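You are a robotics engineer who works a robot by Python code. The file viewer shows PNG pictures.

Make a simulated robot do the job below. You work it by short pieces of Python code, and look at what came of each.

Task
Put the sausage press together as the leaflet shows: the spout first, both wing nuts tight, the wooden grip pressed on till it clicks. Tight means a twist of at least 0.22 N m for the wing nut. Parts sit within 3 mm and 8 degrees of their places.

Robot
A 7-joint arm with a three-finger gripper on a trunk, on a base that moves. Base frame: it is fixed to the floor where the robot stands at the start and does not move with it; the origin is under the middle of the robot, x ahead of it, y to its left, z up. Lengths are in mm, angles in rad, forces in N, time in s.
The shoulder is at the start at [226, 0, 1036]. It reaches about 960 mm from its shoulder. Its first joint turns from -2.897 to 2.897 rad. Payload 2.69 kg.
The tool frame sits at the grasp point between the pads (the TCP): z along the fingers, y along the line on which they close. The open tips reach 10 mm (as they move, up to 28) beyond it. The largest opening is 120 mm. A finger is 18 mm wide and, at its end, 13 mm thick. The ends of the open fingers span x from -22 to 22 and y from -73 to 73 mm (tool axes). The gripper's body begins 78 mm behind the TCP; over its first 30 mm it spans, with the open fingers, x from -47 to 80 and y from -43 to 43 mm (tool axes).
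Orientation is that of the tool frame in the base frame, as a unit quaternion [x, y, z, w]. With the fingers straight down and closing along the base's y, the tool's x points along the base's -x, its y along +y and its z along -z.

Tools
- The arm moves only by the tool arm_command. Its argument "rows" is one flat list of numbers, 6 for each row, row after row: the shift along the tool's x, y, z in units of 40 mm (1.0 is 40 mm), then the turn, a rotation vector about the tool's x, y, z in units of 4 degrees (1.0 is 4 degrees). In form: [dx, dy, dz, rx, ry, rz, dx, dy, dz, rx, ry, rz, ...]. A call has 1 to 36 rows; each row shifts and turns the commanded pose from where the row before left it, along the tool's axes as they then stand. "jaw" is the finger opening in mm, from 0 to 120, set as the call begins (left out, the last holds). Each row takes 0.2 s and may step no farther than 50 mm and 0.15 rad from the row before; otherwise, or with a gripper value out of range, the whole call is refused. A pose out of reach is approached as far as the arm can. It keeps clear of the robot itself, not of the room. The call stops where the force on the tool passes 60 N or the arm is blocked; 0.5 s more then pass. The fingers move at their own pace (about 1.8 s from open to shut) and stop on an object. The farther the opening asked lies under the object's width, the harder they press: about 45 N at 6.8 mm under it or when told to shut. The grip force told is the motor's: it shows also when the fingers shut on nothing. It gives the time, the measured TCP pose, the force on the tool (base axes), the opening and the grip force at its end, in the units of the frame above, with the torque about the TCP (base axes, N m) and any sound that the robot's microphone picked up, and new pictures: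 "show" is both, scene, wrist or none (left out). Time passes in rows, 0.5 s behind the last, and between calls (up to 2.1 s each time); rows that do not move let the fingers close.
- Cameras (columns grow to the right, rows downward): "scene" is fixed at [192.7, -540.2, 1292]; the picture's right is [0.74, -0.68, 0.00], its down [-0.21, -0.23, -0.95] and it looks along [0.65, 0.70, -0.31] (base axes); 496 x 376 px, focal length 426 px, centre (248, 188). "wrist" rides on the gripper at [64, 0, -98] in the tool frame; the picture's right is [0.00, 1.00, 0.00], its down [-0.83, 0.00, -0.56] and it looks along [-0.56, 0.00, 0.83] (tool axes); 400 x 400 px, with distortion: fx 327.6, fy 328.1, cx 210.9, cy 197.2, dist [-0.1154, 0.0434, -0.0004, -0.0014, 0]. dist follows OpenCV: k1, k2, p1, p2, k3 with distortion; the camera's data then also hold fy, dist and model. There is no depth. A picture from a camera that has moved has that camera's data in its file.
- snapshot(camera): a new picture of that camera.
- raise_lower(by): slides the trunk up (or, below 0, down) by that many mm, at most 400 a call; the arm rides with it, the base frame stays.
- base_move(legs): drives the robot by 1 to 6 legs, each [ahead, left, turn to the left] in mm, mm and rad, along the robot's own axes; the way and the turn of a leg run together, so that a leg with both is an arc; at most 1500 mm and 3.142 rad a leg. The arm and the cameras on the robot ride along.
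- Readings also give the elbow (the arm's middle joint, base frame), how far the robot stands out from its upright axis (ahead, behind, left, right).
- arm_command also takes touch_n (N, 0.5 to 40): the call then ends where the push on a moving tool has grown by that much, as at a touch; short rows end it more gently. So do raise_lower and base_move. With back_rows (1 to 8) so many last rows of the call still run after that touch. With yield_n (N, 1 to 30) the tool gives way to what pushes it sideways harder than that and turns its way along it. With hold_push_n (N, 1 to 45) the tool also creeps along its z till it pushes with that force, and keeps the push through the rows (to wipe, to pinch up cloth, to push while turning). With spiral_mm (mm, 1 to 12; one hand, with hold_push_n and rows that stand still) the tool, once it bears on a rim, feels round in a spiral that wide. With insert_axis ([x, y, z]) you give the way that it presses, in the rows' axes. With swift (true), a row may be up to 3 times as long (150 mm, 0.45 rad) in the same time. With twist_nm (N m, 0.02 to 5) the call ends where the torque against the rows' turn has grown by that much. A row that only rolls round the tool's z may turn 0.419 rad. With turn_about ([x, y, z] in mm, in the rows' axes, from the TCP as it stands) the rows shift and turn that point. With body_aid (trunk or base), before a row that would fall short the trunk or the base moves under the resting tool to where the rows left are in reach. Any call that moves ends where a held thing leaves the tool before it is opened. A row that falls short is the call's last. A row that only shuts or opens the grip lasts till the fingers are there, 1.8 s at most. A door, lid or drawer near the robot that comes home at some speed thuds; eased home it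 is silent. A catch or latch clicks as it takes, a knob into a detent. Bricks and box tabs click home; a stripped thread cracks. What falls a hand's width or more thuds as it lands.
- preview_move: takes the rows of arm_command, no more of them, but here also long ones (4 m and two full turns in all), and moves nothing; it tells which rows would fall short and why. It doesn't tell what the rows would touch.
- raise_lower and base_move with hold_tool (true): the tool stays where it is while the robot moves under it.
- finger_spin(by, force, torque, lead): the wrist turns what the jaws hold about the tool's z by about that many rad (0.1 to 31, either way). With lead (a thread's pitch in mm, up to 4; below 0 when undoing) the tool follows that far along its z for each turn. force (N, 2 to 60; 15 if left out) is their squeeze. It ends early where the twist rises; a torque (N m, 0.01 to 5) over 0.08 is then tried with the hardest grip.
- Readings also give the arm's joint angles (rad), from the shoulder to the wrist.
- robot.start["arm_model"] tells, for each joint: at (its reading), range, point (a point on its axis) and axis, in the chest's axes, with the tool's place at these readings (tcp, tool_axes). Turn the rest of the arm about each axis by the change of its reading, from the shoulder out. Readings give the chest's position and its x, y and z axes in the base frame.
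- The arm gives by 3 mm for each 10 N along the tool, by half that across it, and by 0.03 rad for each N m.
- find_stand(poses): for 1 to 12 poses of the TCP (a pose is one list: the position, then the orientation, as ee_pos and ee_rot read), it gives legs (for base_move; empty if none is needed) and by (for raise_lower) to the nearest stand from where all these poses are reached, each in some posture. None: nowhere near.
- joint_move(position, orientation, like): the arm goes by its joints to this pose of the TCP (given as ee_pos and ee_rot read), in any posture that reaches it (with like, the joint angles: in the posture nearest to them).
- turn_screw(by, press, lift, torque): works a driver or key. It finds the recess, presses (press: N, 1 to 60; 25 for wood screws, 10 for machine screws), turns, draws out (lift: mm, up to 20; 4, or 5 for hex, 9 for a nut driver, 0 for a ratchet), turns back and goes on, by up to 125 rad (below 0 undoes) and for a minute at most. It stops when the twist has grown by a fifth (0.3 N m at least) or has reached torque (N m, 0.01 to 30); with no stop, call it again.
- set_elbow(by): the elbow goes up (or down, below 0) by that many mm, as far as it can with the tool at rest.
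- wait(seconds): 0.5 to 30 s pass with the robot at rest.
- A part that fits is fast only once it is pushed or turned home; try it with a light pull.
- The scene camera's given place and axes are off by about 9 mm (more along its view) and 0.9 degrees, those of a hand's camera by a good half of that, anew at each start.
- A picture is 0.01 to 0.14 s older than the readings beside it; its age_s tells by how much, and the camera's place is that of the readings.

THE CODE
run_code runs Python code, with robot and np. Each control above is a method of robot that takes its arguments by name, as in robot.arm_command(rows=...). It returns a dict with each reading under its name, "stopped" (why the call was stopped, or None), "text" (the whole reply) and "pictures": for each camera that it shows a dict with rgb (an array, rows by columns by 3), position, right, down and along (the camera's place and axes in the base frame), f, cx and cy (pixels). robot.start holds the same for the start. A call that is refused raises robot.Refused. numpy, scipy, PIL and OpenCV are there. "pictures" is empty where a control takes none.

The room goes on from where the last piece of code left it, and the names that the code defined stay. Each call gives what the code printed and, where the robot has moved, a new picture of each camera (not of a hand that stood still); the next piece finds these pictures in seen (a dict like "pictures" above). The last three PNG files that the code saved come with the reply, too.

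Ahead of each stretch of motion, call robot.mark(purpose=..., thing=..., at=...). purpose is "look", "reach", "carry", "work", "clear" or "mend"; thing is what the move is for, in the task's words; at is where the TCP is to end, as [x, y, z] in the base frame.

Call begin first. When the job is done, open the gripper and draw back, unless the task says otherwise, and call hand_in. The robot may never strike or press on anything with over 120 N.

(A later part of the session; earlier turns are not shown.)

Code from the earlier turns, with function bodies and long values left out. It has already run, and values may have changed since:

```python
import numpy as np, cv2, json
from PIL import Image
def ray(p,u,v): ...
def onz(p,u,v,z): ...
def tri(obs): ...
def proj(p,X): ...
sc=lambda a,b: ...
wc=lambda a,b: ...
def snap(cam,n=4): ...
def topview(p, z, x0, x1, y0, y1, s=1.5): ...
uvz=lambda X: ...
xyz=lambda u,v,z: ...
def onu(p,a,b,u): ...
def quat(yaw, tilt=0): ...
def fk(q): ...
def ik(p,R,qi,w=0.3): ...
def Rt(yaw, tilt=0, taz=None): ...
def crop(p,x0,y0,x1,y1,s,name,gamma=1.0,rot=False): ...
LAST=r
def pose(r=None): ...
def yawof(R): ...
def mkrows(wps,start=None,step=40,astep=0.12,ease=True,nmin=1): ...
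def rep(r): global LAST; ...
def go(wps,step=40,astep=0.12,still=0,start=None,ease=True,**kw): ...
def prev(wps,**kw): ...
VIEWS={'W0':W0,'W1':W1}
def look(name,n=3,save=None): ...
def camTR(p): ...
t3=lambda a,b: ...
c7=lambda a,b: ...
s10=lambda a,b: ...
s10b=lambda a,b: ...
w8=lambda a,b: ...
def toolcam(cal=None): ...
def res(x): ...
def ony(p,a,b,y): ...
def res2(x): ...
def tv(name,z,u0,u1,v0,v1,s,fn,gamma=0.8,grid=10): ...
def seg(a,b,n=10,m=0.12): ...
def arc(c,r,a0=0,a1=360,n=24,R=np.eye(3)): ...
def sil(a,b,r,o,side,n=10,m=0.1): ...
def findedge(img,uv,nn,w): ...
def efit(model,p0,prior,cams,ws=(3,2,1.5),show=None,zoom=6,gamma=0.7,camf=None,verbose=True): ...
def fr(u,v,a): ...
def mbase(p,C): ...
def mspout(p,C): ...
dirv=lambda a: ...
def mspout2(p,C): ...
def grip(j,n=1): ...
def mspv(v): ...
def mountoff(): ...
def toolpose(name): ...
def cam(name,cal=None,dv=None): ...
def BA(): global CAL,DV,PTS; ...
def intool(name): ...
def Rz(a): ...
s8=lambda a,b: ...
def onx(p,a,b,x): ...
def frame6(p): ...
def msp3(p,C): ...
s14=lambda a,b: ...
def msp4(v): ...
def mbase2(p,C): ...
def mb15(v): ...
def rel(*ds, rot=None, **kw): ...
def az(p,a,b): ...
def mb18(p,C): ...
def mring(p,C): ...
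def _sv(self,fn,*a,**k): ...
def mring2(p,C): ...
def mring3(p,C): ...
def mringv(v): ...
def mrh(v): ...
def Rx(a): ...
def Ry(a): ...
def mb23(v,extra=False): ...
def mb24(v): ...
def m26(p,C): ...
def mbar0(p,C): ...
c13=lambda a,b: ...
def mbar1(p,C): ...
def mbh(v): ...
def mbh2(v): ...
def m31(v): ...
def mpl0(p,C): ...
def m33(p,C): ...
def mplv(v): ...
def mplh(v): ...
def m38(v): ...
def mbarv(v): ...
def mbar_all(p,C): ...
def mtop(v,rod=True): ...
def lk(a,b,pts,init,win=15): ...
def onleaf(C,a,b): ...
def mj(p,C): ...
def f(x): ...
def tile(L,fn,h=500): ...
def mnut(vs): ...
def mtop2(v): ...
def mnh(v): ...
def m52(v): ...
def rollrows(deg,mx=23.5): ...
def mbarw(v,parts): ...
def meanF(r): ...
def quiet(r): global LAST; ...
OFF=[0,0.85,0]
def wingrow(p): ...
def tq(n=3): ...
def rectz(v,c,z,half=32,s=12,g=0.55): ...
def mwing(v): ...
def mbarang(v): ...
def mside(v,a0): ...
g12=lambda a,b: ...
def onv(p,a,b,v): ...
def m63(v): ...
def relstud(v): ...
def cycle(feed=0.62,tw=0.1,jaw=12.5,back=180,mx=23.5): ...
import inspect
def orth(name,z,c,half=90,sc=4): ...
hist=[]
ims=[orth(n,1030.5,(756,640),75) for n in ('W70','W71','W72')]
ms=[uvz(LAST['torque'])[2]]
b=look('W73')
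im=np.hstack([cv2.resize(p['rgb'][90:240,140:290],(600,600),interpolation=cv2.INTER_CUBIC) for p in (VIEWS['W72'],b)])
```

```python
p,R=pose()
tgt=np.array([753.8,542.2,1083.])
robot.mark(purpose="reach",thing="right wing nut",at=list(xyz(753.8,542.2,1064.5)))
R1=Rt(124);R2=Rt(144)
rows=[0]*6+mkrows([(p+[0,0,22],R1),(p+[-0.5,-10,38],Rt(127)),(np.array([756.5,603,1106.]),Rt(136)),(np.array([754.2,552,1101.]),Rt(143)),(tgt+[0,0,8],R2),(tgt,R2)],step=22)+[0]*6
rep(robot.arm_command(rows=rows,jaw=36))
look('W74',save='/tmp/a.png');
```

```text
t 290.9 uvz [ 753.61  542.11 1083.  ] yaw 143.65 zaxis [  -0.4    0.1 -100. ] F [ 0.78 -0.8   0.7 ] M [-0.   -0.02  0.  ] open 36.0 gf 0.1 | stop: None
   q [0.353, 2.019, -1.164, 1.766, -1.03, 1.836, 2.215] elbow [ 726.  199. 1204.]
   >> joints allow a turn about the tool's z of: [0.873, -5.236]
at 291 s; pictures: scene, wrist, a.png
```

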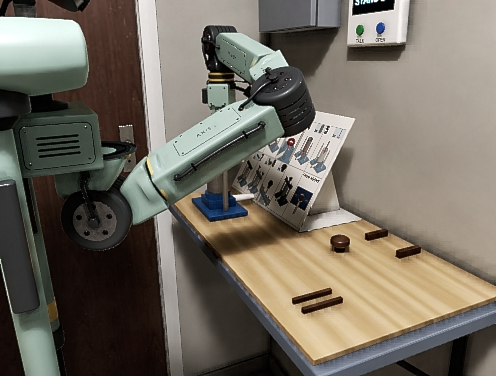

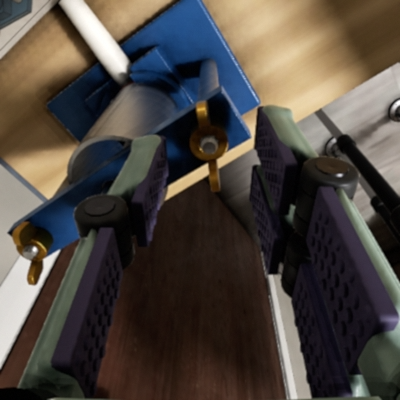

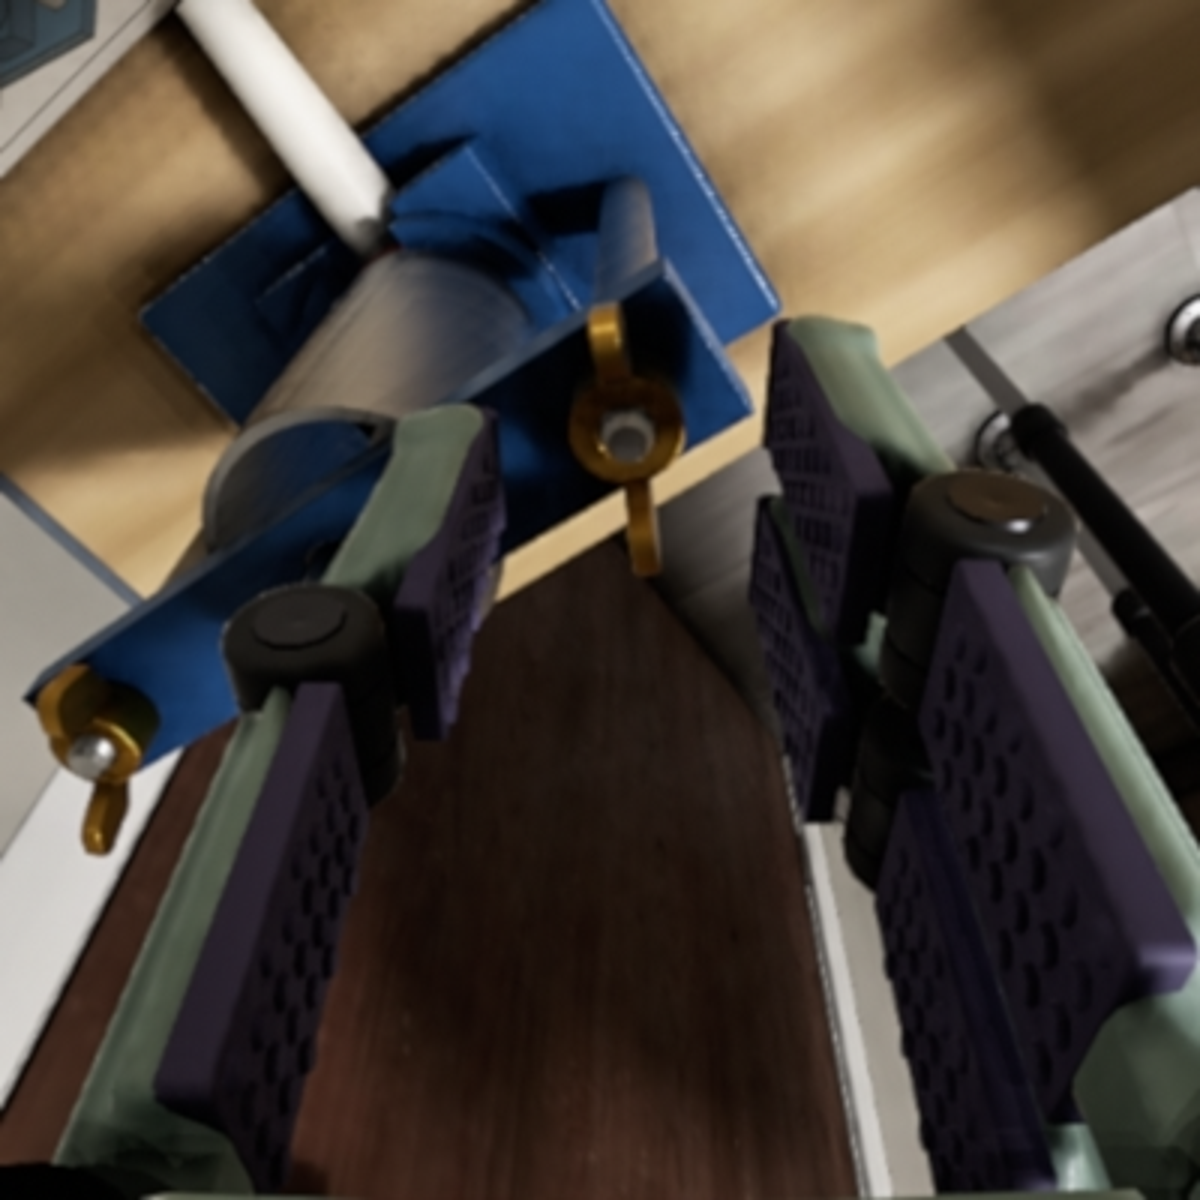

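```python
c73=intool('W73');c74=intool('W74')
for zt in (1043,1045,1047):
    a=onz(c73,140+(884-600)/4,90+300/4,zt-1063.9);b=onz(c74,627/3,440/3,zt-1083.0)
    print(zt,a,b,b-a)
# wings
w1=onz(c74,606/3,325/3,1051-1083.);w2=onz(c74,646/3,555/3,1051-1083.)
print(w1,w2,np.degrees(np.arctan2((w2-w1)[1],(w2-w1)[0])))
w1=onz(c73,140+(822-600)/4,90+150/4,1051-1063.9);w2=onz(c73,140+(932-600)/4,90+465/4,1051-1063.9)
print(w1,w2,np.degrees(np.arctan2((w2-w1)[1],(w2-w1)[0])))
```

```text
1043 [  0.87   0.29 -20.9 ] [  1.75  -0.48 -40.  ] [  0.88  -0.77 -19.1 ]
1045 [ -0.22   0.27 -18.9 ] [  0.8   -0.49 -38.  ] [  1.02  -0.76 -19.1 ]
1047 [ -1.3    0.24 -16.9 ] [ -0.15  -0.5  -36.  ] [  1.16  -0.74 -19.1 ]
[-19.05  -3.41 -32.  ] [ 17.38   2.5  -32.  ] 9.222610644744096
[-18.55  -5.41 -12.9 ] [ 15.73   5.3  -12.9 ] 17.346382826752897
at 291 s; pictures: none, as the robot has not moved
```

```python
p,R=pose()
d=Rz(yawof(R))@np.array([0.7,-0.8,0])
go([(p+d+[0,0,-8],Rt(141)),(p+d+[0,0,-18.8],Rt(139))],step=7,jaw=28)
robot.mark(purpose="work",thing="right wing nut",at=list(xyz(*pose()[0])))
if not LAST['stopped']:
    quiet(robot.arm_command(rows=[0]*6+rollrows(3,0.75)+[0]*6,jaw=4,turn_about=OFF,twist_nm=0.55))
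hist=[]
for i in range(6):
    m=uvz(LAST['torque'])[2];hist.append(m)
    if LAST['stopped'] or m>0.44: break
    quiet(robot.arm_command(rows=rollrows(2.4,0.6)+[0]*6,turn_about=OFF,twist_nm=max(0.15,0.56-m)))
print(np.round(hist,2));print(LAST['text'])
b=look('W75')
im=np.hstack([cv2.resize(p['rgb'][90:240,140:290],(600,600),interpolation=cv2.INTER_CUBIC) for p in (VIEWS['W73'],b)])
Image.fromarray((255*(im/255.)**0.6).astype(np.uint8)).save('/tmp/a.png')
```

```text
t 292.0 uvz [ 752.99  543.07 1063.6 ] yaw 138.98 zaxis [  -0.    -0.2 -100. ] F [0.05 1.17 0.3 ] M [0. 0. 0.] open 28.0 gf 0.1 | stop: None
   q [0.363, 2.014, -1.201, 1.803, -1.04, 1.791, 2.3] elbow [ 726.  194. 1204.]
   >> joints allow a turn about the tool's z of: [0.698, -5.411]
t 294.0 [ 753.36  542.88 1064.3 ] yaw 136.6 F [ 2.98 -1.78  0.  ] M [ 0.02 -0.1   0.27] open 16.1 45.0 j7 2.335  
t 295.9 [ 753.33  542.65 1064.4 ] yaw 134.3 F [ 1.06 -3.34  0.7 ] M [ 0.05 -0.2   0.35] open 16.1 44.9 j7 2.374  
t 297.7 [ 753.3   542.75 1064.4 ] yaw 132.4 F [ 1.05 -4.28  0.6 ] M [0.09 0.01 0.47] open 16.1 44.6 j7 2.403  
[0.27 0.35 0.47]
clock: 297.7
ee_pos: [882.4, 288.8, 1064.4]
ee_rot: [0.842, -0.539, 0.003, 0.0]
wrist_force: [-0.3, -4.4, 0.6]
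torque: [0.09, -0.02, 0.47]
opening: 16.1
grip_force: 44.6
joint angles: [0.374, 2.039, -1.215, 1.806, -1.026, 1.77, 2.403]
elbow: [746.5, -37.9, 1212.1]
joints allow a turn about the tool's z of: [0.524, -5.411]
trunk travel left (down, up): [-614.0, -1.0]
robot x, y, heading: [267.6, 207.8, -0.312]
stands out: [629.0, 306.0, 312.0, 306.0]
chest position: [386.6, 168.7, 1037.3]
chest axes: [[0.9523, -0.3052, -0.0003], [0.3052, 0.9523, 0.0003], [0.0002, -0.0004, 1.0]]
at 298 s; pictures: scene, wrist, a.png
```

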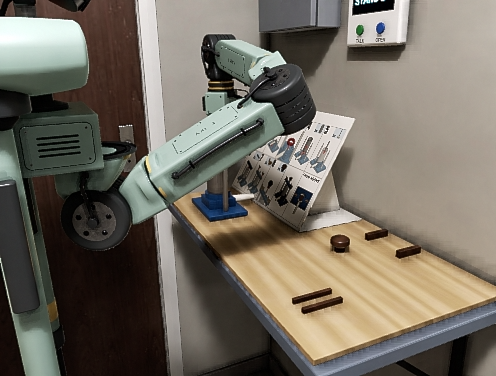

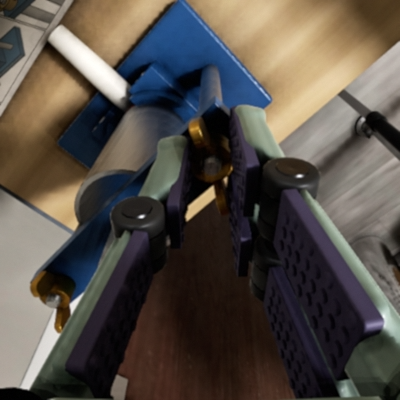

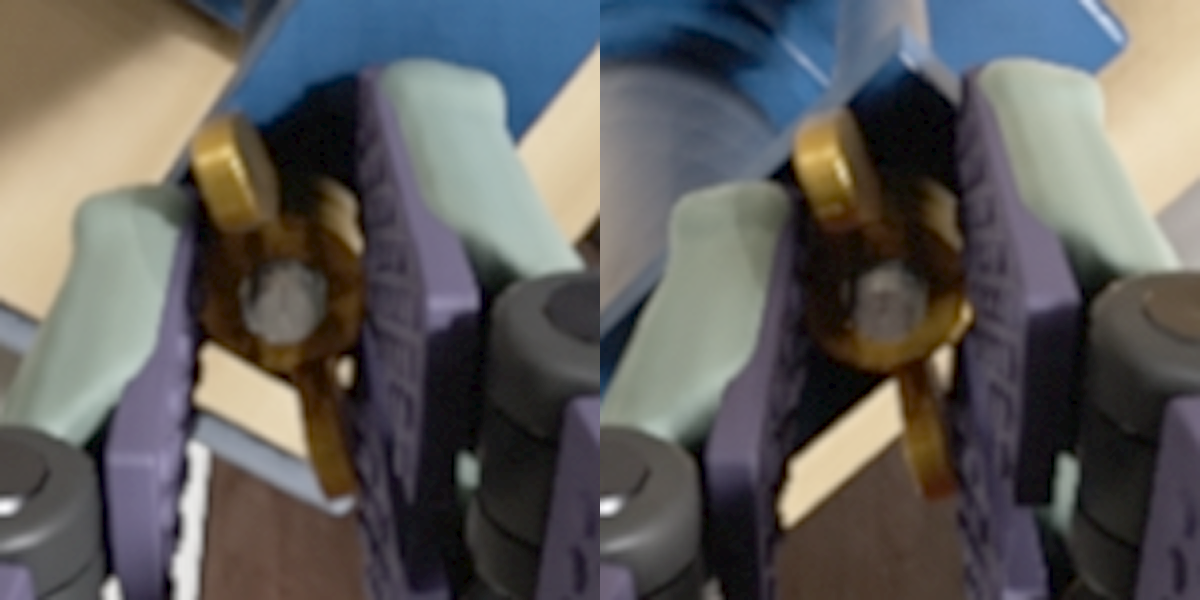

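```python
quiet(robot.wait(seconds=1.0))
G=np.array([900,240,890.])
tl=[]
for n in VIEWS:
    try: c=cam(n)
    except Exception as e: continue
    d=(G-c['position'])@c['along']
    if d<=0: continue
    x=(G-c['position'])@c['right']/d;y=(G-c['position'])@c['down']/d
    if abs(x)>0.75 or abs(y)>0.75: continue
    uv=proj(c,G)[0];h,w=c['rgb'].shape[:2]
    if 10<uv[0]<w-10 and 10<uv[1]<h-10:
        print(n,uv.round(),round(d),c['position'].round());tl.append((n,uv,d,c))
ims=[]
for n,uv,d,c in tl[:18]:
    r=int(45*c['f']/d)+2
    a=np.pad(c['rgb'],((r,r),(r,r),(0,0)))[int(uv[1]):int(uv[1])+2*r,int(uv[0]):int(uv[0])+2*r]
    a=cv2.resize((255*(a/255.)**0.7).astype(np.uint8),(300,300),interpolation=cv2.INTER_CUBIC)
    cv2.putText(a,n,(5,20),0,0.7,(255,0,0),2);ims.append(a)
while len(ims)%5: ims.append(np.zeros((300,300,3),np.uint8))
Image.fromarray(np.vstack([np.hstack(ims[i:i+5]) for i in range(0,len(ims),5)])).save('/tmp/a.png')
```

```text
t 298.7 [ 753.3   542.75 1064.4 ] yaw 132.1 F [ 1.43 -4.03 -0.03] M [-0.07 -0.13  0.34] open 16.1 44.2 j7 2.409  
W2 [ 87. 245.] 457 [ 641.  486. 1232.]
W3 [262.  94.] 275 [ 808.  251. 1167.]
S0 [341. 240.] 942 [ 348. -451. 1290.]
S2 [341. 240.] 942 [ 348. -451. 1290.]
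S3 [341. 240.] 942 [ 348. -451. 1290.]
W19 [388. 216.] 178 [1001.  132. 1031.]
W22 [385. 225.] 173 [ 997.  131. 1024.]
S4 [341. 240.] 942 [ 348. -451. 1290.]
W31 [325. 347.] 442 [ 757.  669. 1137.]
W32 [328. 360.] 423 [ 758.  666. 1115.]
W33 [316. 323.] 473 [ 759.  667. 1176.]
W34 [344. 275.] 371 [ 760.  530. 1148.]
W35 [352. 304.] 340 [ 758.  531. 1106.]
W36 [353. 304.] 339 [ 758.  531. 1106.]
W37 [344. 279.] 368 [ 757.  530. 1141.]
W38 [305. 278.] 546 [ 759.  669. 1263.]
S5 [341. 240.] 942 [ 348. -451. 1290.]
W39 [323. 337.] 453 [ 758.  668. 1150.]
W40 [314. 308.] 497 [ 759.  670. 1202.]
W44 [316. 315.] 485 [ 755.  667. 1190.]
W45 [316. 323.] 475 [ 758.  667. 1177.]
W46 [321. 341.] 449 [ 759.  666. 1147.]
W47 [316. 312.] 488 [ 758.  666. 1195.]
W51 [ 10. 356.] 261 [ 640.  404. 1032.]
W60 [ 56. 226.] 171 [ 863.  108. 1023.]
W61 [ 40. 260.] 153 [864. 107. 999.]
W62 [ 60. 211.] 180 [ 863.  110. 1035.]
at 299 s; pictures: scene, wrist, a.png
```

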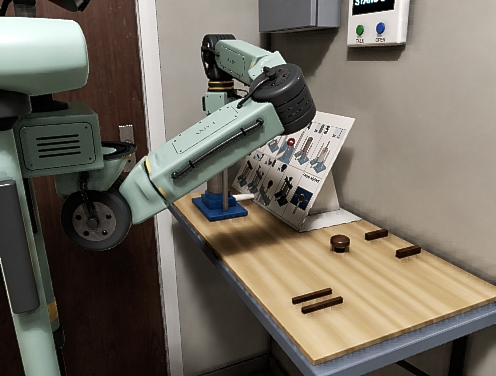

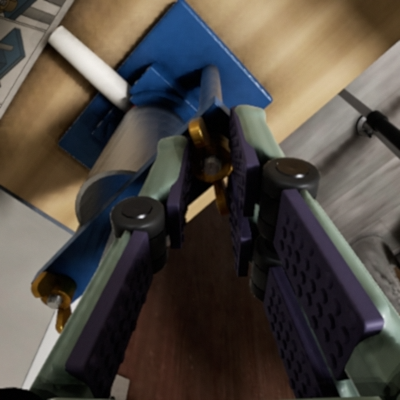

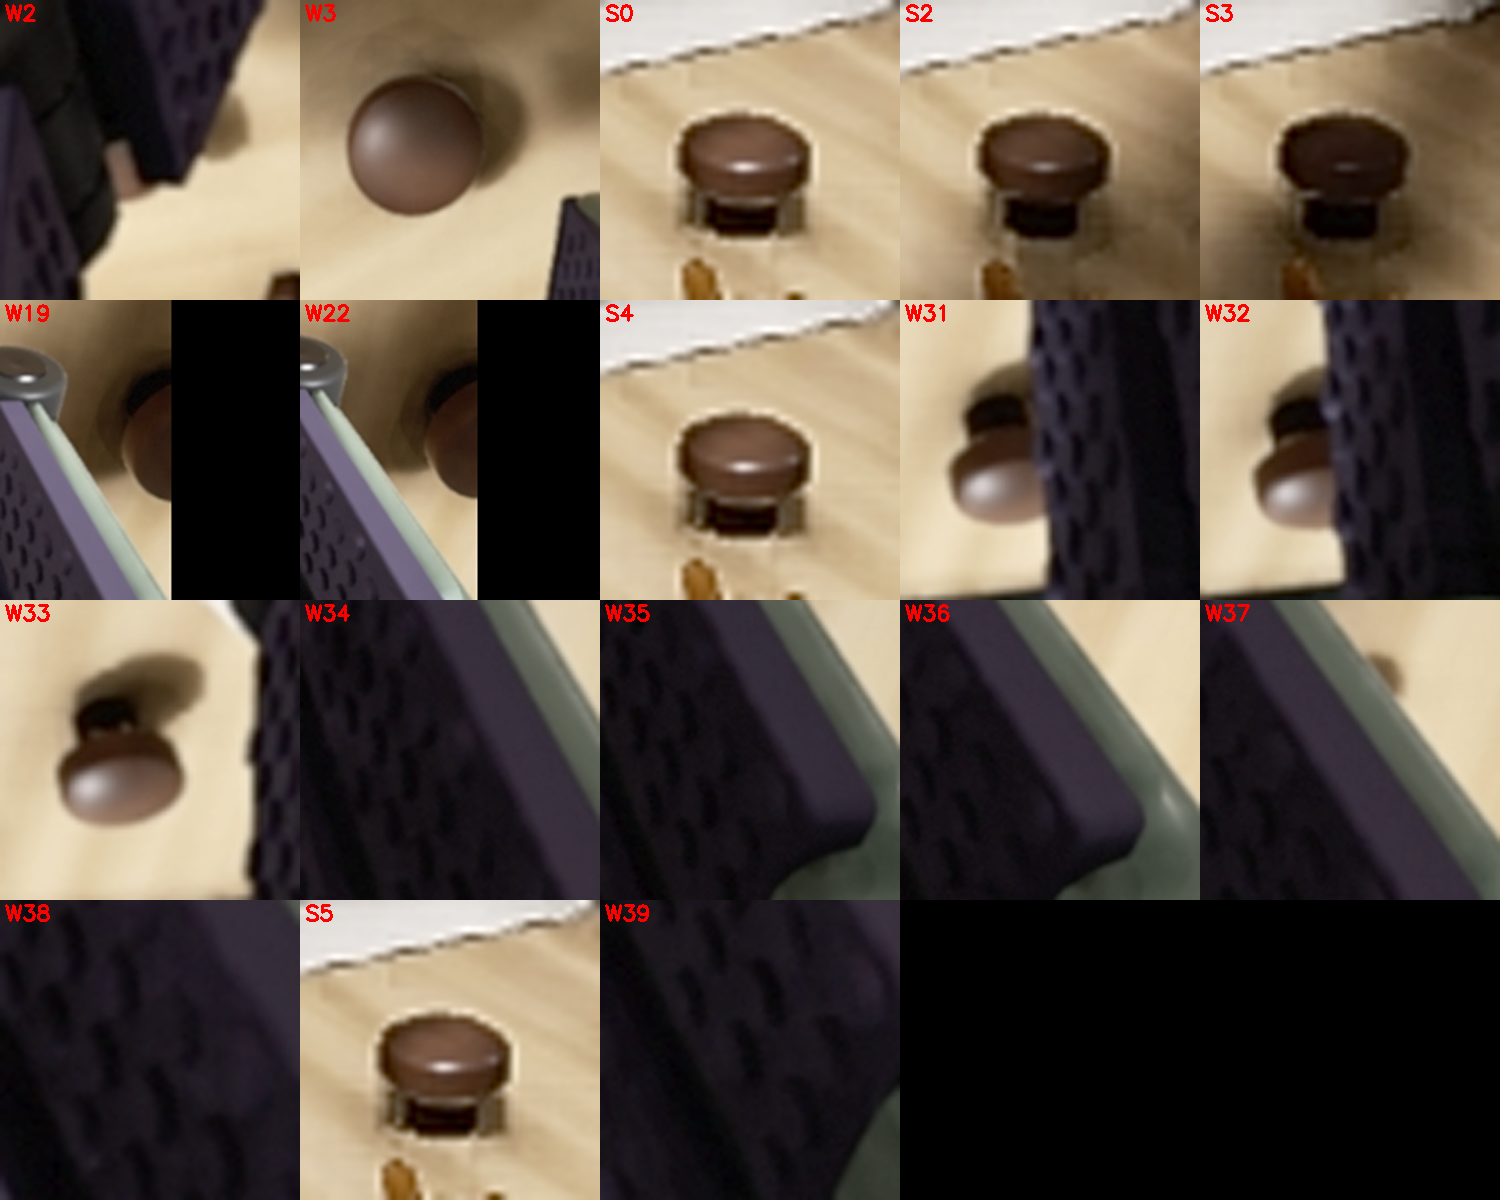

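```python
ims=[]
p=snap('scene',6);VIEWS['S9']=dict(VIEWS['S5']);VIEWS['S9']['rgb']=p['rgb']
for n in ('W60','W61','W62','W33','W3','S9'):
    c=cam(n);uv=proj(c,G)[0];d=(G-c['position'])@c['along']
    r=int(38*c['f']/d)+2
    a=np.pad(c['rgb'],((r,r),(r,r),(0,0)))[int(uv[1]):int(uv[1])+2*r,int(uv[0]):int(uv[0])+2*r]
    a=cv2.resize((255*(a/255.)**0.55).astype(np.uint8),(500,500),interpolation=cv2.INTER_CUBIC)
    print(n,int(uv[0])-r,int(uv[1])-r,500/(2*r))
    cv2.putText(a,n,(5,20),0,0.7,(255,0,0),2);ims.append(a)
Image.fromarray(np.vstack([np.hstack(ims[i:i+3]) for i in range(0,6,3)])).save('/tmp/a.png')
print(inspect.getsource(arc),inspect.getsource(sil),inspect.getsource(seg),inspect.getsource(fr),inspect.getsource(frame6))
```

```text
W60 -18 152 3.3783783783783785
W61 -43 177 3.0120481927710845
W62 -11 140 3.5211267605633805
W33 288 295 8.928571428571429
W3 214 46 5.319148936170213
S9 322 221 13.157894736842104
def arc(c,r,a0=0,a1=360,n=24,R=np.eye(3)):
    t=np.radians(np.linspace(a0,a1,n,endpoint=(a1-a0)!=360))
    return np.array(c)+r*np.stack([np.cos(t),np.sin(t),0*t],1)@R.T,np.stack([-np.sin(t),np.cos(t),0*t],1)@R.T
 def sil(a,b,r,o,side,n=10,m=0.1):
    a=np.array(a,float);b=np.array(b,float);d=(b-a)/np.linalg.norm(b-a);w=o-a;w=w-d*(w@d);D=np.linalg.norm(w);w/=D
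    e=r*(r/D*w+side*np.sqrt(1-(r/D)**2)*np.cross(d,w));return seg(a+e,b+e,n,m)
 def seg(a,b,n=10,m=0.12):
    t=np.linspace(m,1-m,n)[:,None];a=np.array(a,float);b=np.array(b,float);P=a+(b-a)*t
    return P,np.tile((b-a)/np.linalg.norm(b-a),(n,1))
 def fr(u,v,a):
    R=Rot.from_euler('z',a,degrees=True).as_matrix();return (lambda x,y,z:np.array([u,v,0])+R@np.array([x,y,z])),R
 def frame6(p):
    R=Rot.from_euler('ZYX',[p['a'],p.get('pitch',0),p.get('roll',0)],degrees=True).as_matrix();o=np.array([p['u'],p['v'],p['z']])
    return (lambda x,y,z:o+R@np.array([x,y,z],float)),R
at 299 s; pictures: a.png
```

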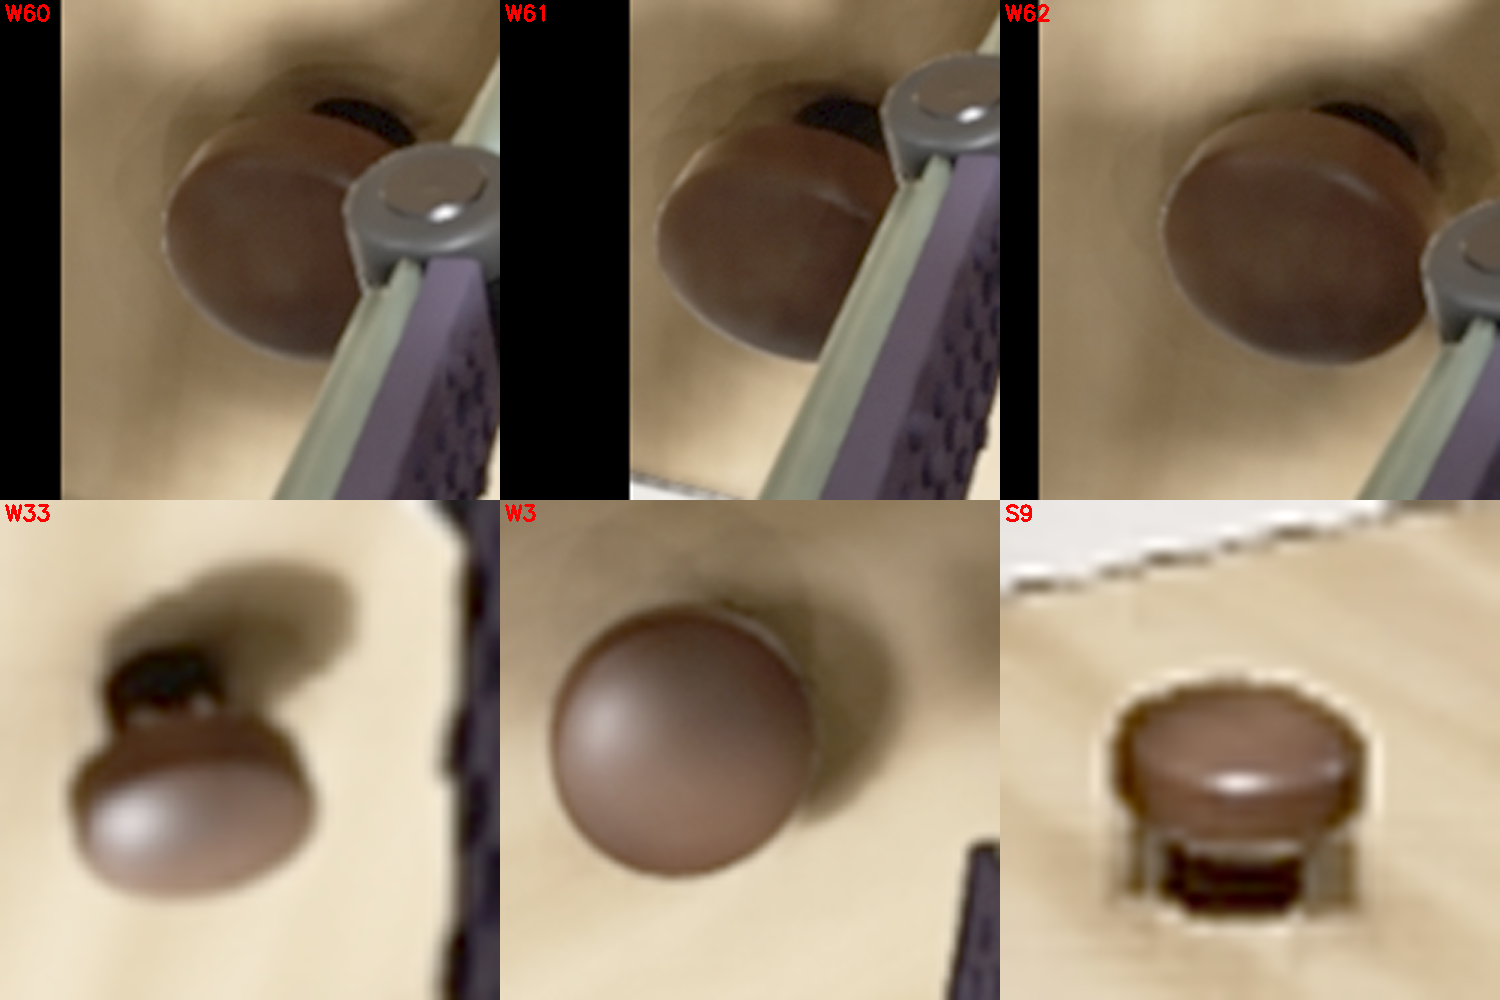

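```python
cs={n:cam(n) for n in ('W60','W61','W62','W33','W3','S9')}
def tri2(obs):
    A=np.zeros((3,3));b=np.zeros(3)
    for n,(x,y) in obs.items():
        o,d=ray(cs[n],x,y);d=d/np.linalg.norm(d);M=np.eye(3)-np.outer(d,d);A+=M;b+=M@o
    X=np.linalg.solve(A,b);print(X,{n:(proj(cs[n],X)[0]-obs[n]).round(1) for n in obs});return X
X=tri2({'W3':(248.4,92.2),'S9':(340.1,239.2),'W62':(73,214.6),'W33':(288+198/8.93,295+325/8.93)})
def faraz(n,c): 
    o=cs[n]['position'];return np.degrees(np.arctan2(c[1]-o[1],c[0]-o[0]))
def gm(p,C):
    out=[]
    for n in C:
        a=faraz(n,(p['u'],p['v']))
        top=[p['u'],p['v'],p['zt']];bot=[p['u'],p['v'],p['zb']];ft=[p['u'],p['v'],872]
        if n=='W3':
            out+=[(n,arc(top,p['r'],a-90,a+90,20)),(n,arc(bot,p['rb'],a+130,a+230,10))]
        elif n=='W62':
            out+=[(n,arc(top,p['r'],a-70,a+50,18)),(n,arc(bot,p['rb'],a+150,a+235,12)),(n,arc(ft,p['rs'],a+145,a+215,8))]
        elif n in('W60','W61'):
            out+=[(n,arc(top,p['r'],a-70,a+5,12)),(n,arc(bot,p['rb'],a+190,a+235,8)),(n,arc(ft,p['rs'],a+175,a+235,8))]
        elif n=='W33':
            out+=[(n,arc(top,p['r'],a-80,a+80,14)),(n,arc(bot,p['rb'],a+110,a+135,3)),(n,arc(bot,p['rb'],a+225,a+250,3)),(n,arc(ft,p['rs'],a+110,a+250,8))]
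        else:
            out+=[(n,arc(top,p['r'],a-80,a+80,14)),(n,arc(ft,p['rs'],a+120,a+240,8)),(n,arc(bot,p['rb'],a+110,a+250,8))]
    return out
GP=efit(gm,dict(u=X[0],v=X[1],zt=X[2]-1.5,zb=X[2]-12,r=20,rb=18,rs=10.5),{}, {n:cs[n] for n in ('W60','W62','W33','W3','S9')},ws=(4,3,2),show='/tmp/a.png',zoom=3)
```

```text
[890.37 231.85 898.05] {'W3': array([0.2, 0.3]), 'S9': array([-0.1, -0.1]), 'W62': array([ 1.6, -0.5]), 'W33': array([0.4, 0. ])}
u=890.31(0.09) v=231.35(0.07) zt=898.44(0.16) zb=887.94(0.31) r=20.76(0.11) rb=19.65(0.18) rs=8.25(0.14) | rms px 0.68
at 299 s; pictures: a.png
```

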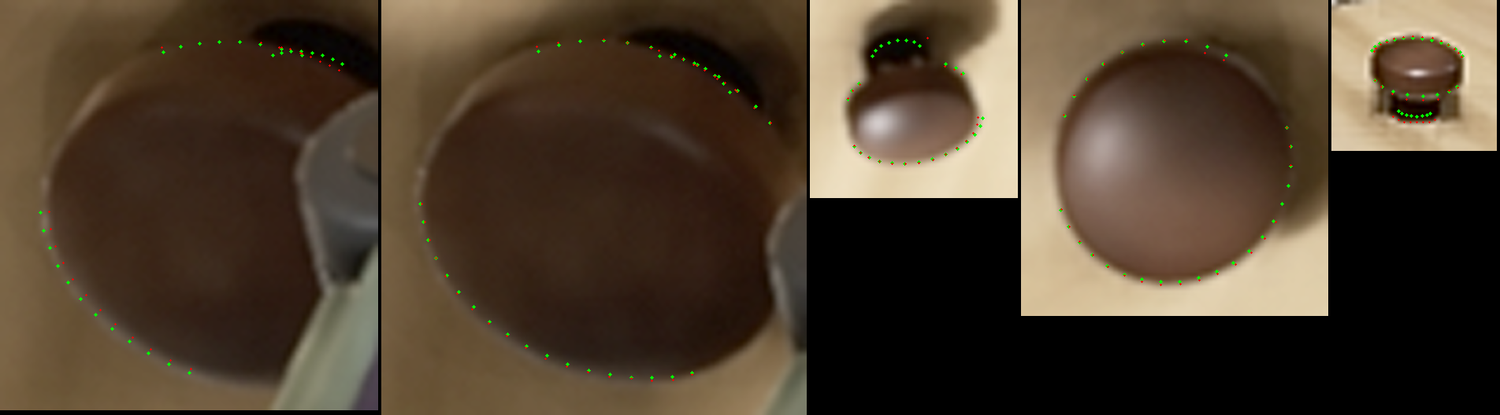

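```python
p,R=pose()
w=[(p+[0,0,28],R),(np.array([756,505,1108.]),Rt(143)),(np.array([778,380,1085.]),Rt(178)),(np.array([852,268,1012.]),Rt(206)),(np.array([887,234,968.]),Rt(215)),(np.array([890.3,231.4,945.]),Rt(215))]
rows=[0]*6+mkrows(w,step=34)+[0]*6
pv=robot.preview_move(rows=rows);print(pv['text'])
if 'short' not in pv['text'] or 'no row' in pv['text'].lower() or 'none' in pv['text'].lower():
    robot.mark(purpose="reach",thing="wooden grip",at=list(xyz(890.3,231.4,905)))
    rep(robot.arm_command(rows=rows,jaw=62))
    look('W76',save='/tmp/a.png')
```

```text
every row is in reach
t 303.1 uvz [884.31 229.95 946.4 ] yaw -145.67 zaxis [  -0.5   -0.3 -100. ] F [-0.38 -0.12  0.6 ] M [-0.01 -0.01  0.  ] open 62.4 gf 0.0 | stop: None
   q [1.054, 1.801, -1.377, 1.838, -1.292, 1.696, 0.225] elbow [ 618.   -8. 1129.]
   >> joints allow a turn about the tool's z of: [2.793, -3.142]
at 303 s; pictures: scene, wrist, a.png
```

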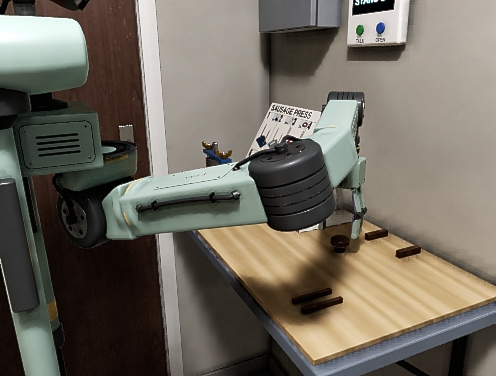

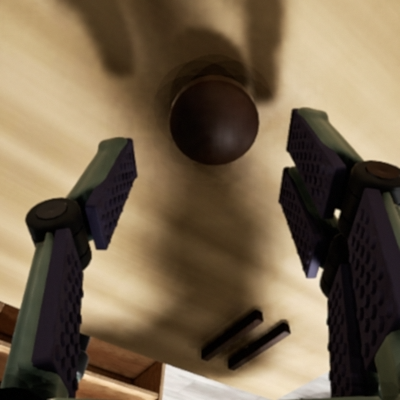

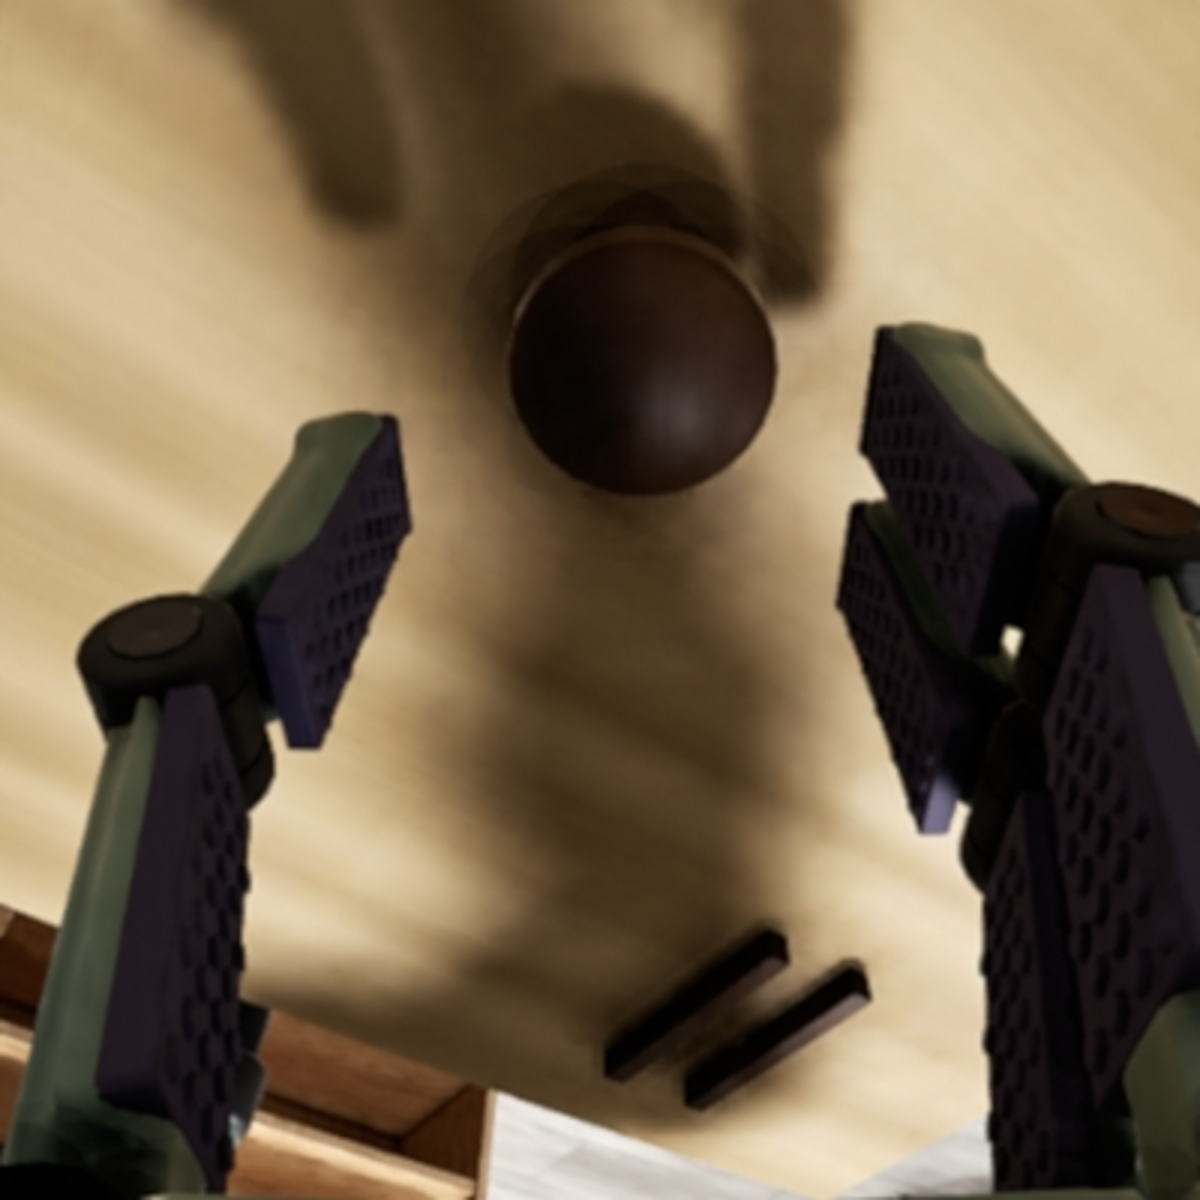

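```python
cs['W76']=cam('W76')
def gm2(p,C):
    out=[]
    for n in C:
        a=faraz(n,(p['u'],p['v']))
        top=[p['u'],p['v'],p['zt']];bot=[p['u'],p['v'],p['zb']]
        out+=[(n,arc(top,p['r'],a-90,a+90,24)),(n,arc(bot,p['rb'],a+140,a+220,10))]
    return out
g=efit(gm2,dict(u=890.3,v=231.4,zt=898.4,zb=888,r=20.76,rb=19.65),dict(zt=0.5,zb=1,r=0.5,rb=0.5),{'W76':cs['W76']},ws=(6,3,2),show='/tmp/a.png',zoom=4,gamma=0.5)
print(cs['W76']['tool'][0],pose()[0])
```

```text
u=890.05(0.18) v=230.66(0.14) zt=898.41(0.48) zb=888.17(0.90) r=20.67(0.10) rb=20.95(0.26) | rms px 0.18
[884.82 229.47 945.76] [884.31 229.95 946.4 ]
at 303 s; pictures: a.png
```

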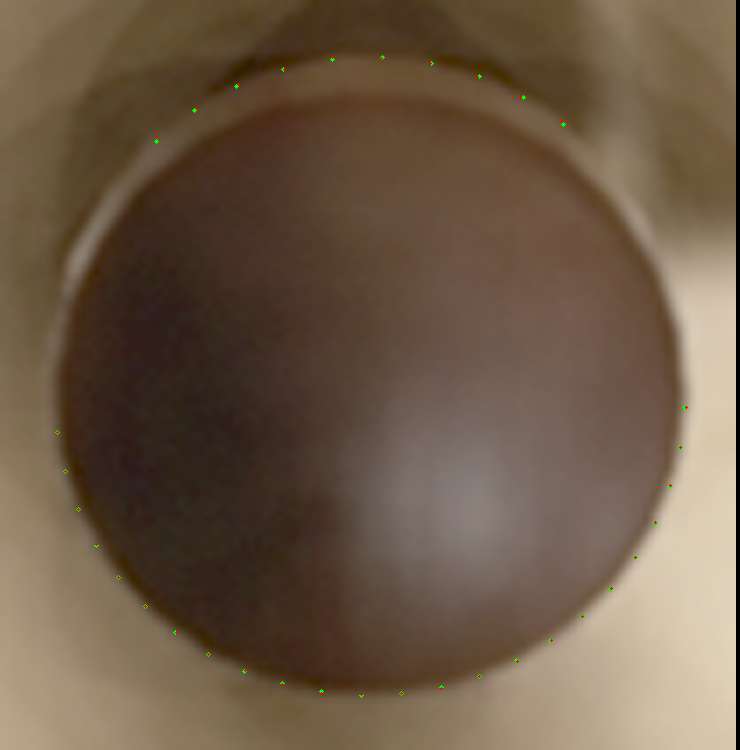

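```python
p,R=pose()
d=np.array([4.94,1.6,0])
go([(p+d*0.9+[0,0,-14],Rt(215)),(p+d+[0,0,-30],Rt(215)),(p+d+[0,0,-41.3],Rt(215))],step=12,jaw=54)
look('W77')
if not LAST['stopped']:
    rep(robot.arm_command(rows=[0]*12,jaw=28))
look('W78',save='/tmp/a.png');
```

```text
t 304.4 uvz [888.56 231.41 903.1 ] yaw -145.21 zaxis [  -0.1    0.6 -100. ] F [-0.42 -0.66 -0.3 ] M [ 0.01  0.03 -0.01] open 54.2 gf 0.0 | stop: None
   q [1.049, 1.749, -1.443, 1.862, -1.36, 1.637, 0.223] elbow [ 623.  -13. 1109.]
   >> joints allow a turn about the tool's z of: [2.793, -3.142]
t 305.8 uvz [889.58 231.52 903.9 ] yaw -145.21 zaxis [   0.     0.4 -100. ] F [ 1.07 -0.08  0.1 ] M [ 0.03 -0.02  0.01] open 40.7 gf 44.9 | stop: None
   q [1.049, 1.749, -1.443, 1.862, -1.358, 1.637, 0.223] elbow [ 623.  -13. 1109.]
   >> mean force: [0.14, -0.31, 0.65]
   >> joints allow a turn about the tool's z of: [2.793, -3.142]
at 306 s; pictures: scene, wrist, a.png
```

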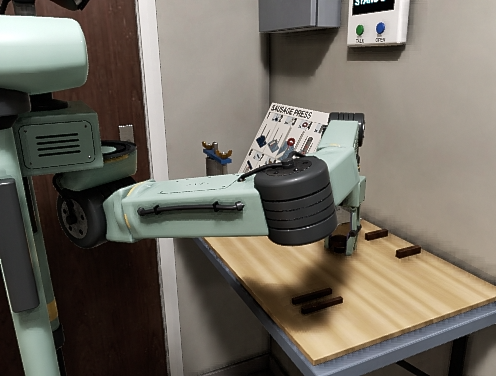

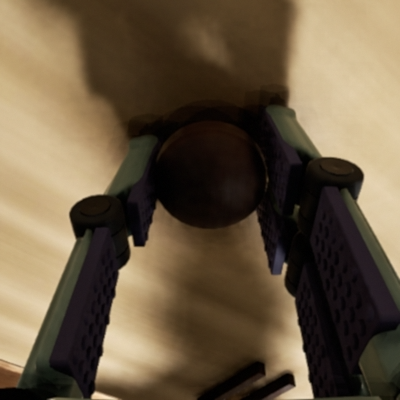

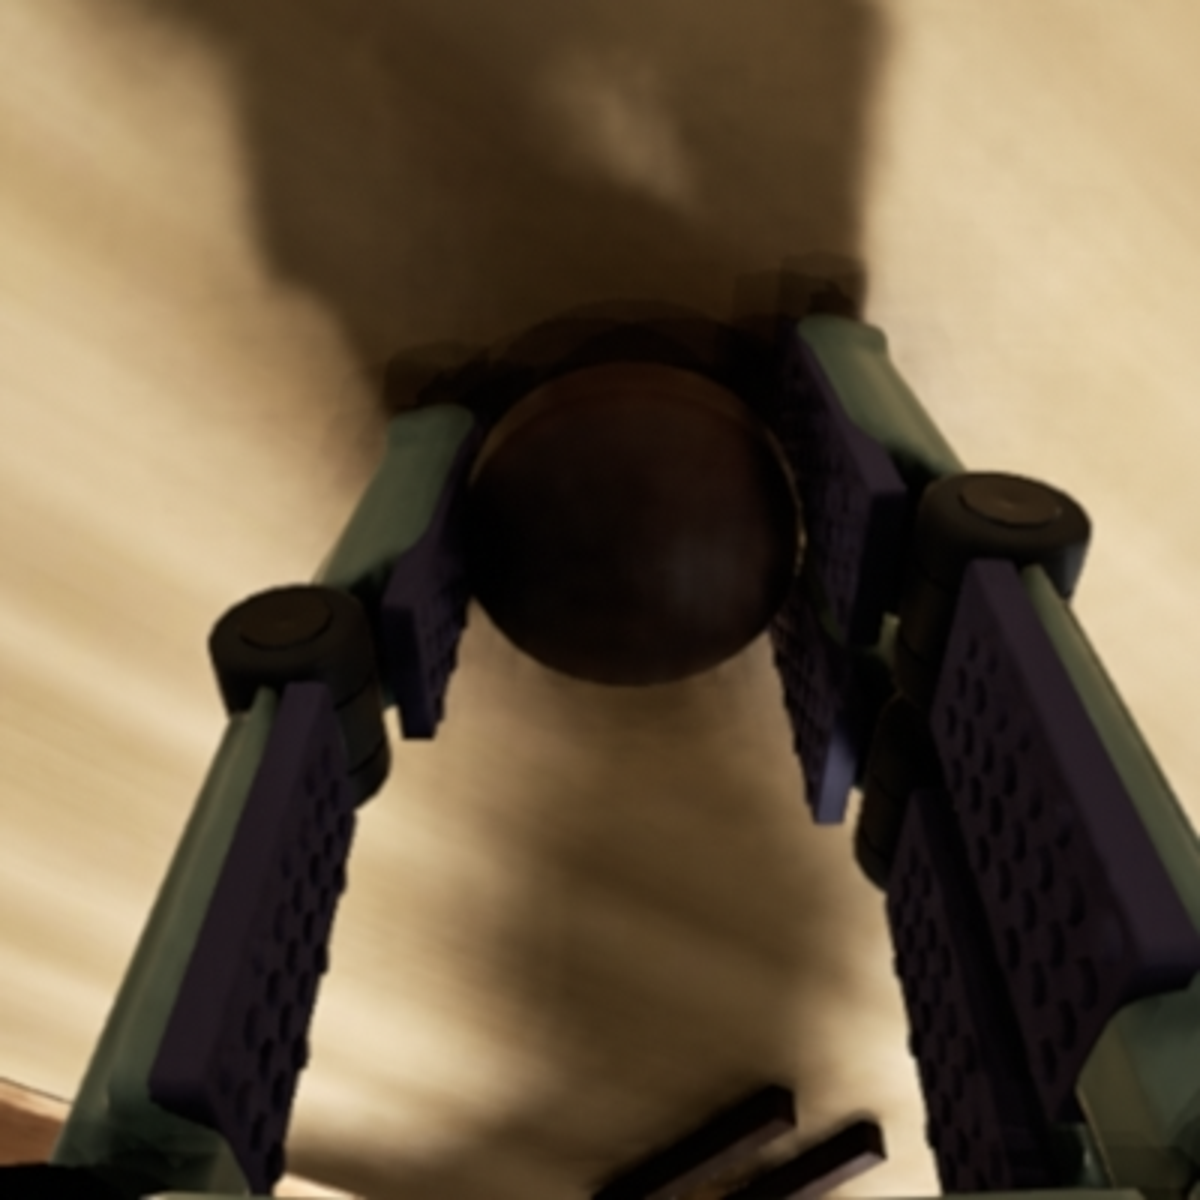

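```python
p,R=pose()
w=[(p+[0,0,35],R),(np.array([862,268,1010.]),Rt(224)),(np.array([785,390,1095.]),Rt(246)),(np.array([759,510,1116.]),Rt(264)),(np.array([756.2,586,1110.]),Rt(270))]
rows=mkrows(w,step=30)+[0]*6
pv=robot.preview_move(rows=rows);print(pv['text'])
if pv['text'].startswith('every row is in reach'):
    robot.mark(purpose="carry",thing="wooden grip",at=list(xyz(756.2,603.3,1078)))
    rep(robot.arm_command(rows=rows))
    look('W79',save='/tmp/a.png')
```

```text
every row is in reach
t 309.9 uvz [ 756.12  585.   1110.1 ] yaw -89.60 zaxis [   0.3    0.  -100. ] F [ 0.34 -0.42  0.9 ] M [ 0.01 -0.02  0.  ] open 40.7 gf 45.0 | stop: None
   q [0.202, 2.063, -1.204, 1.606, -1.04, 1.874, 0.002] elbow [ 728.  247. 1220.]
   >> joints allow a turn about the tool's z of: [2.967, -2.967]
at 310 s; pictures: scene, wrist, a.png
```

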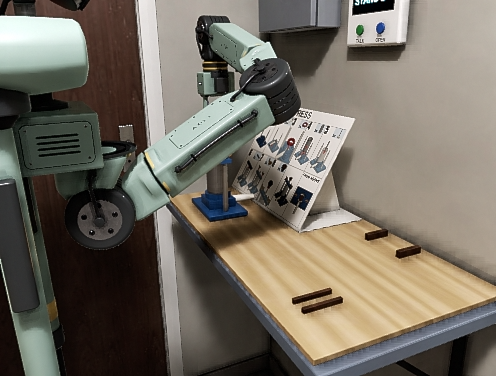

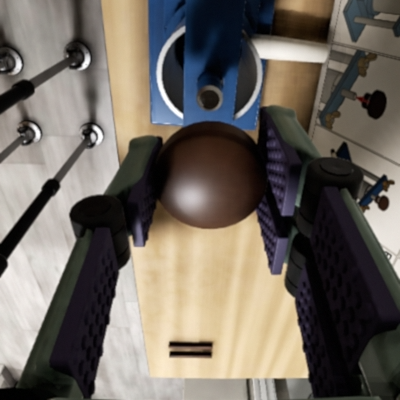

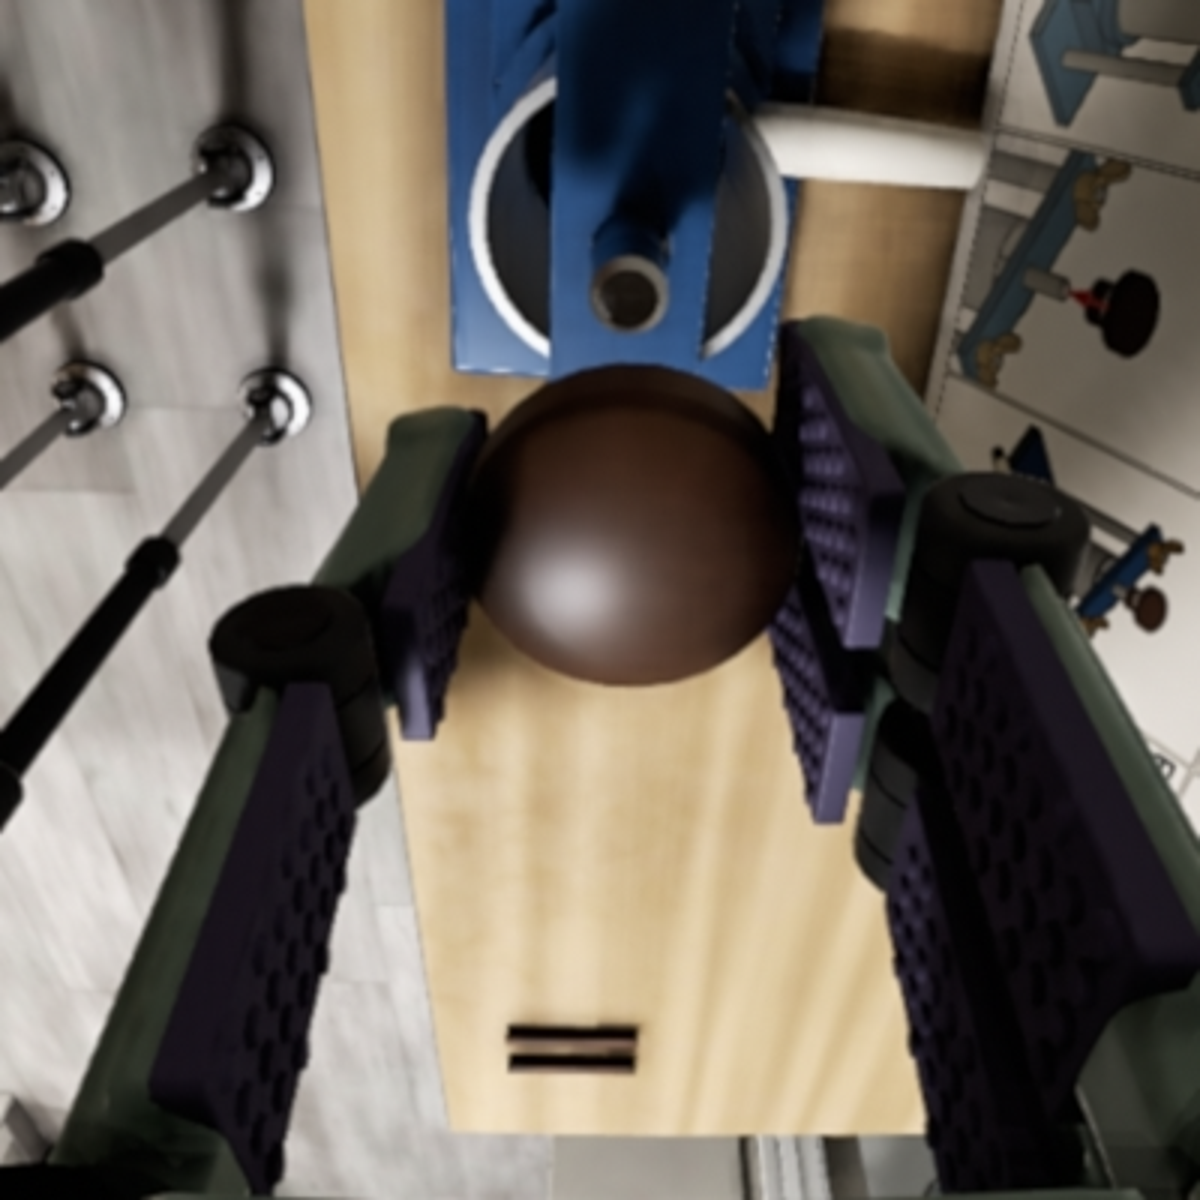

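```python
c=cam('W79');cs['W79']=c;tp,tR=c['tool'];print(tp,tR[:,2])
def gm3(p,C):
    top=[p['u'],p['v'],p['zt']];bot=[p['u'],p['v'],p['zb']];n='W79'
    return [(n,arc(top,p['r'],-90-55,-90+55,20)),(n,arc(bot,p['rb'],90-48,90+48,16)),(n,arc([p['ru'],p['rv'],p['rz']],p['r1'],0,360,20)),(n,arc([p['ru'],p['rv'],p['rz']-1.5],p['r2'],180,360,12))]
r0=onz(c,630/3,295/3,1060);print(r0)
g=efit(gm3,dict(u=tp[0]+0.5,v=tp[1],zt=tp[2]-5.3,zb=tp[2]-15.5,r=20.7,rb=20.9,ru=r0[0],rv=r0[1],rz=1060,r1=4.5,r2=6),dict(zt=0.5,zb=0.7,r=0.3,rb=0.3,rz=0.3),{'W79':c},ws=(3,2,1.5),show='/tmp/a.png',zoom=4,gamma=0.6)
print('knob in tool',np.array([g['u'],g['v'],g['zt']])-tp,'move',g['ru']-g['u'],g['rv']-g['v'])
```

```text
[ 756.13  585.49 1109.37] [ 0.  0. -1.]
[ 756.   603.3 1060. ]
u=756.20(0.05) v=584.38(0.29) zt=1104.07(0.40) zb=1093.86(0.54) r=20.44(0.21) rb=21.08(0.17) ru=755.78(0.05) rv=602.55(0.11) rz=1060.00(0.30) r1=4.42(0.04) r2=4.66(0.09) | rms px 0.28
knob in tool [ 0.07 -1.11 -5.31] move -0.4264230666141202 18.166479417564574
at 310 s; pictures: a.png
```

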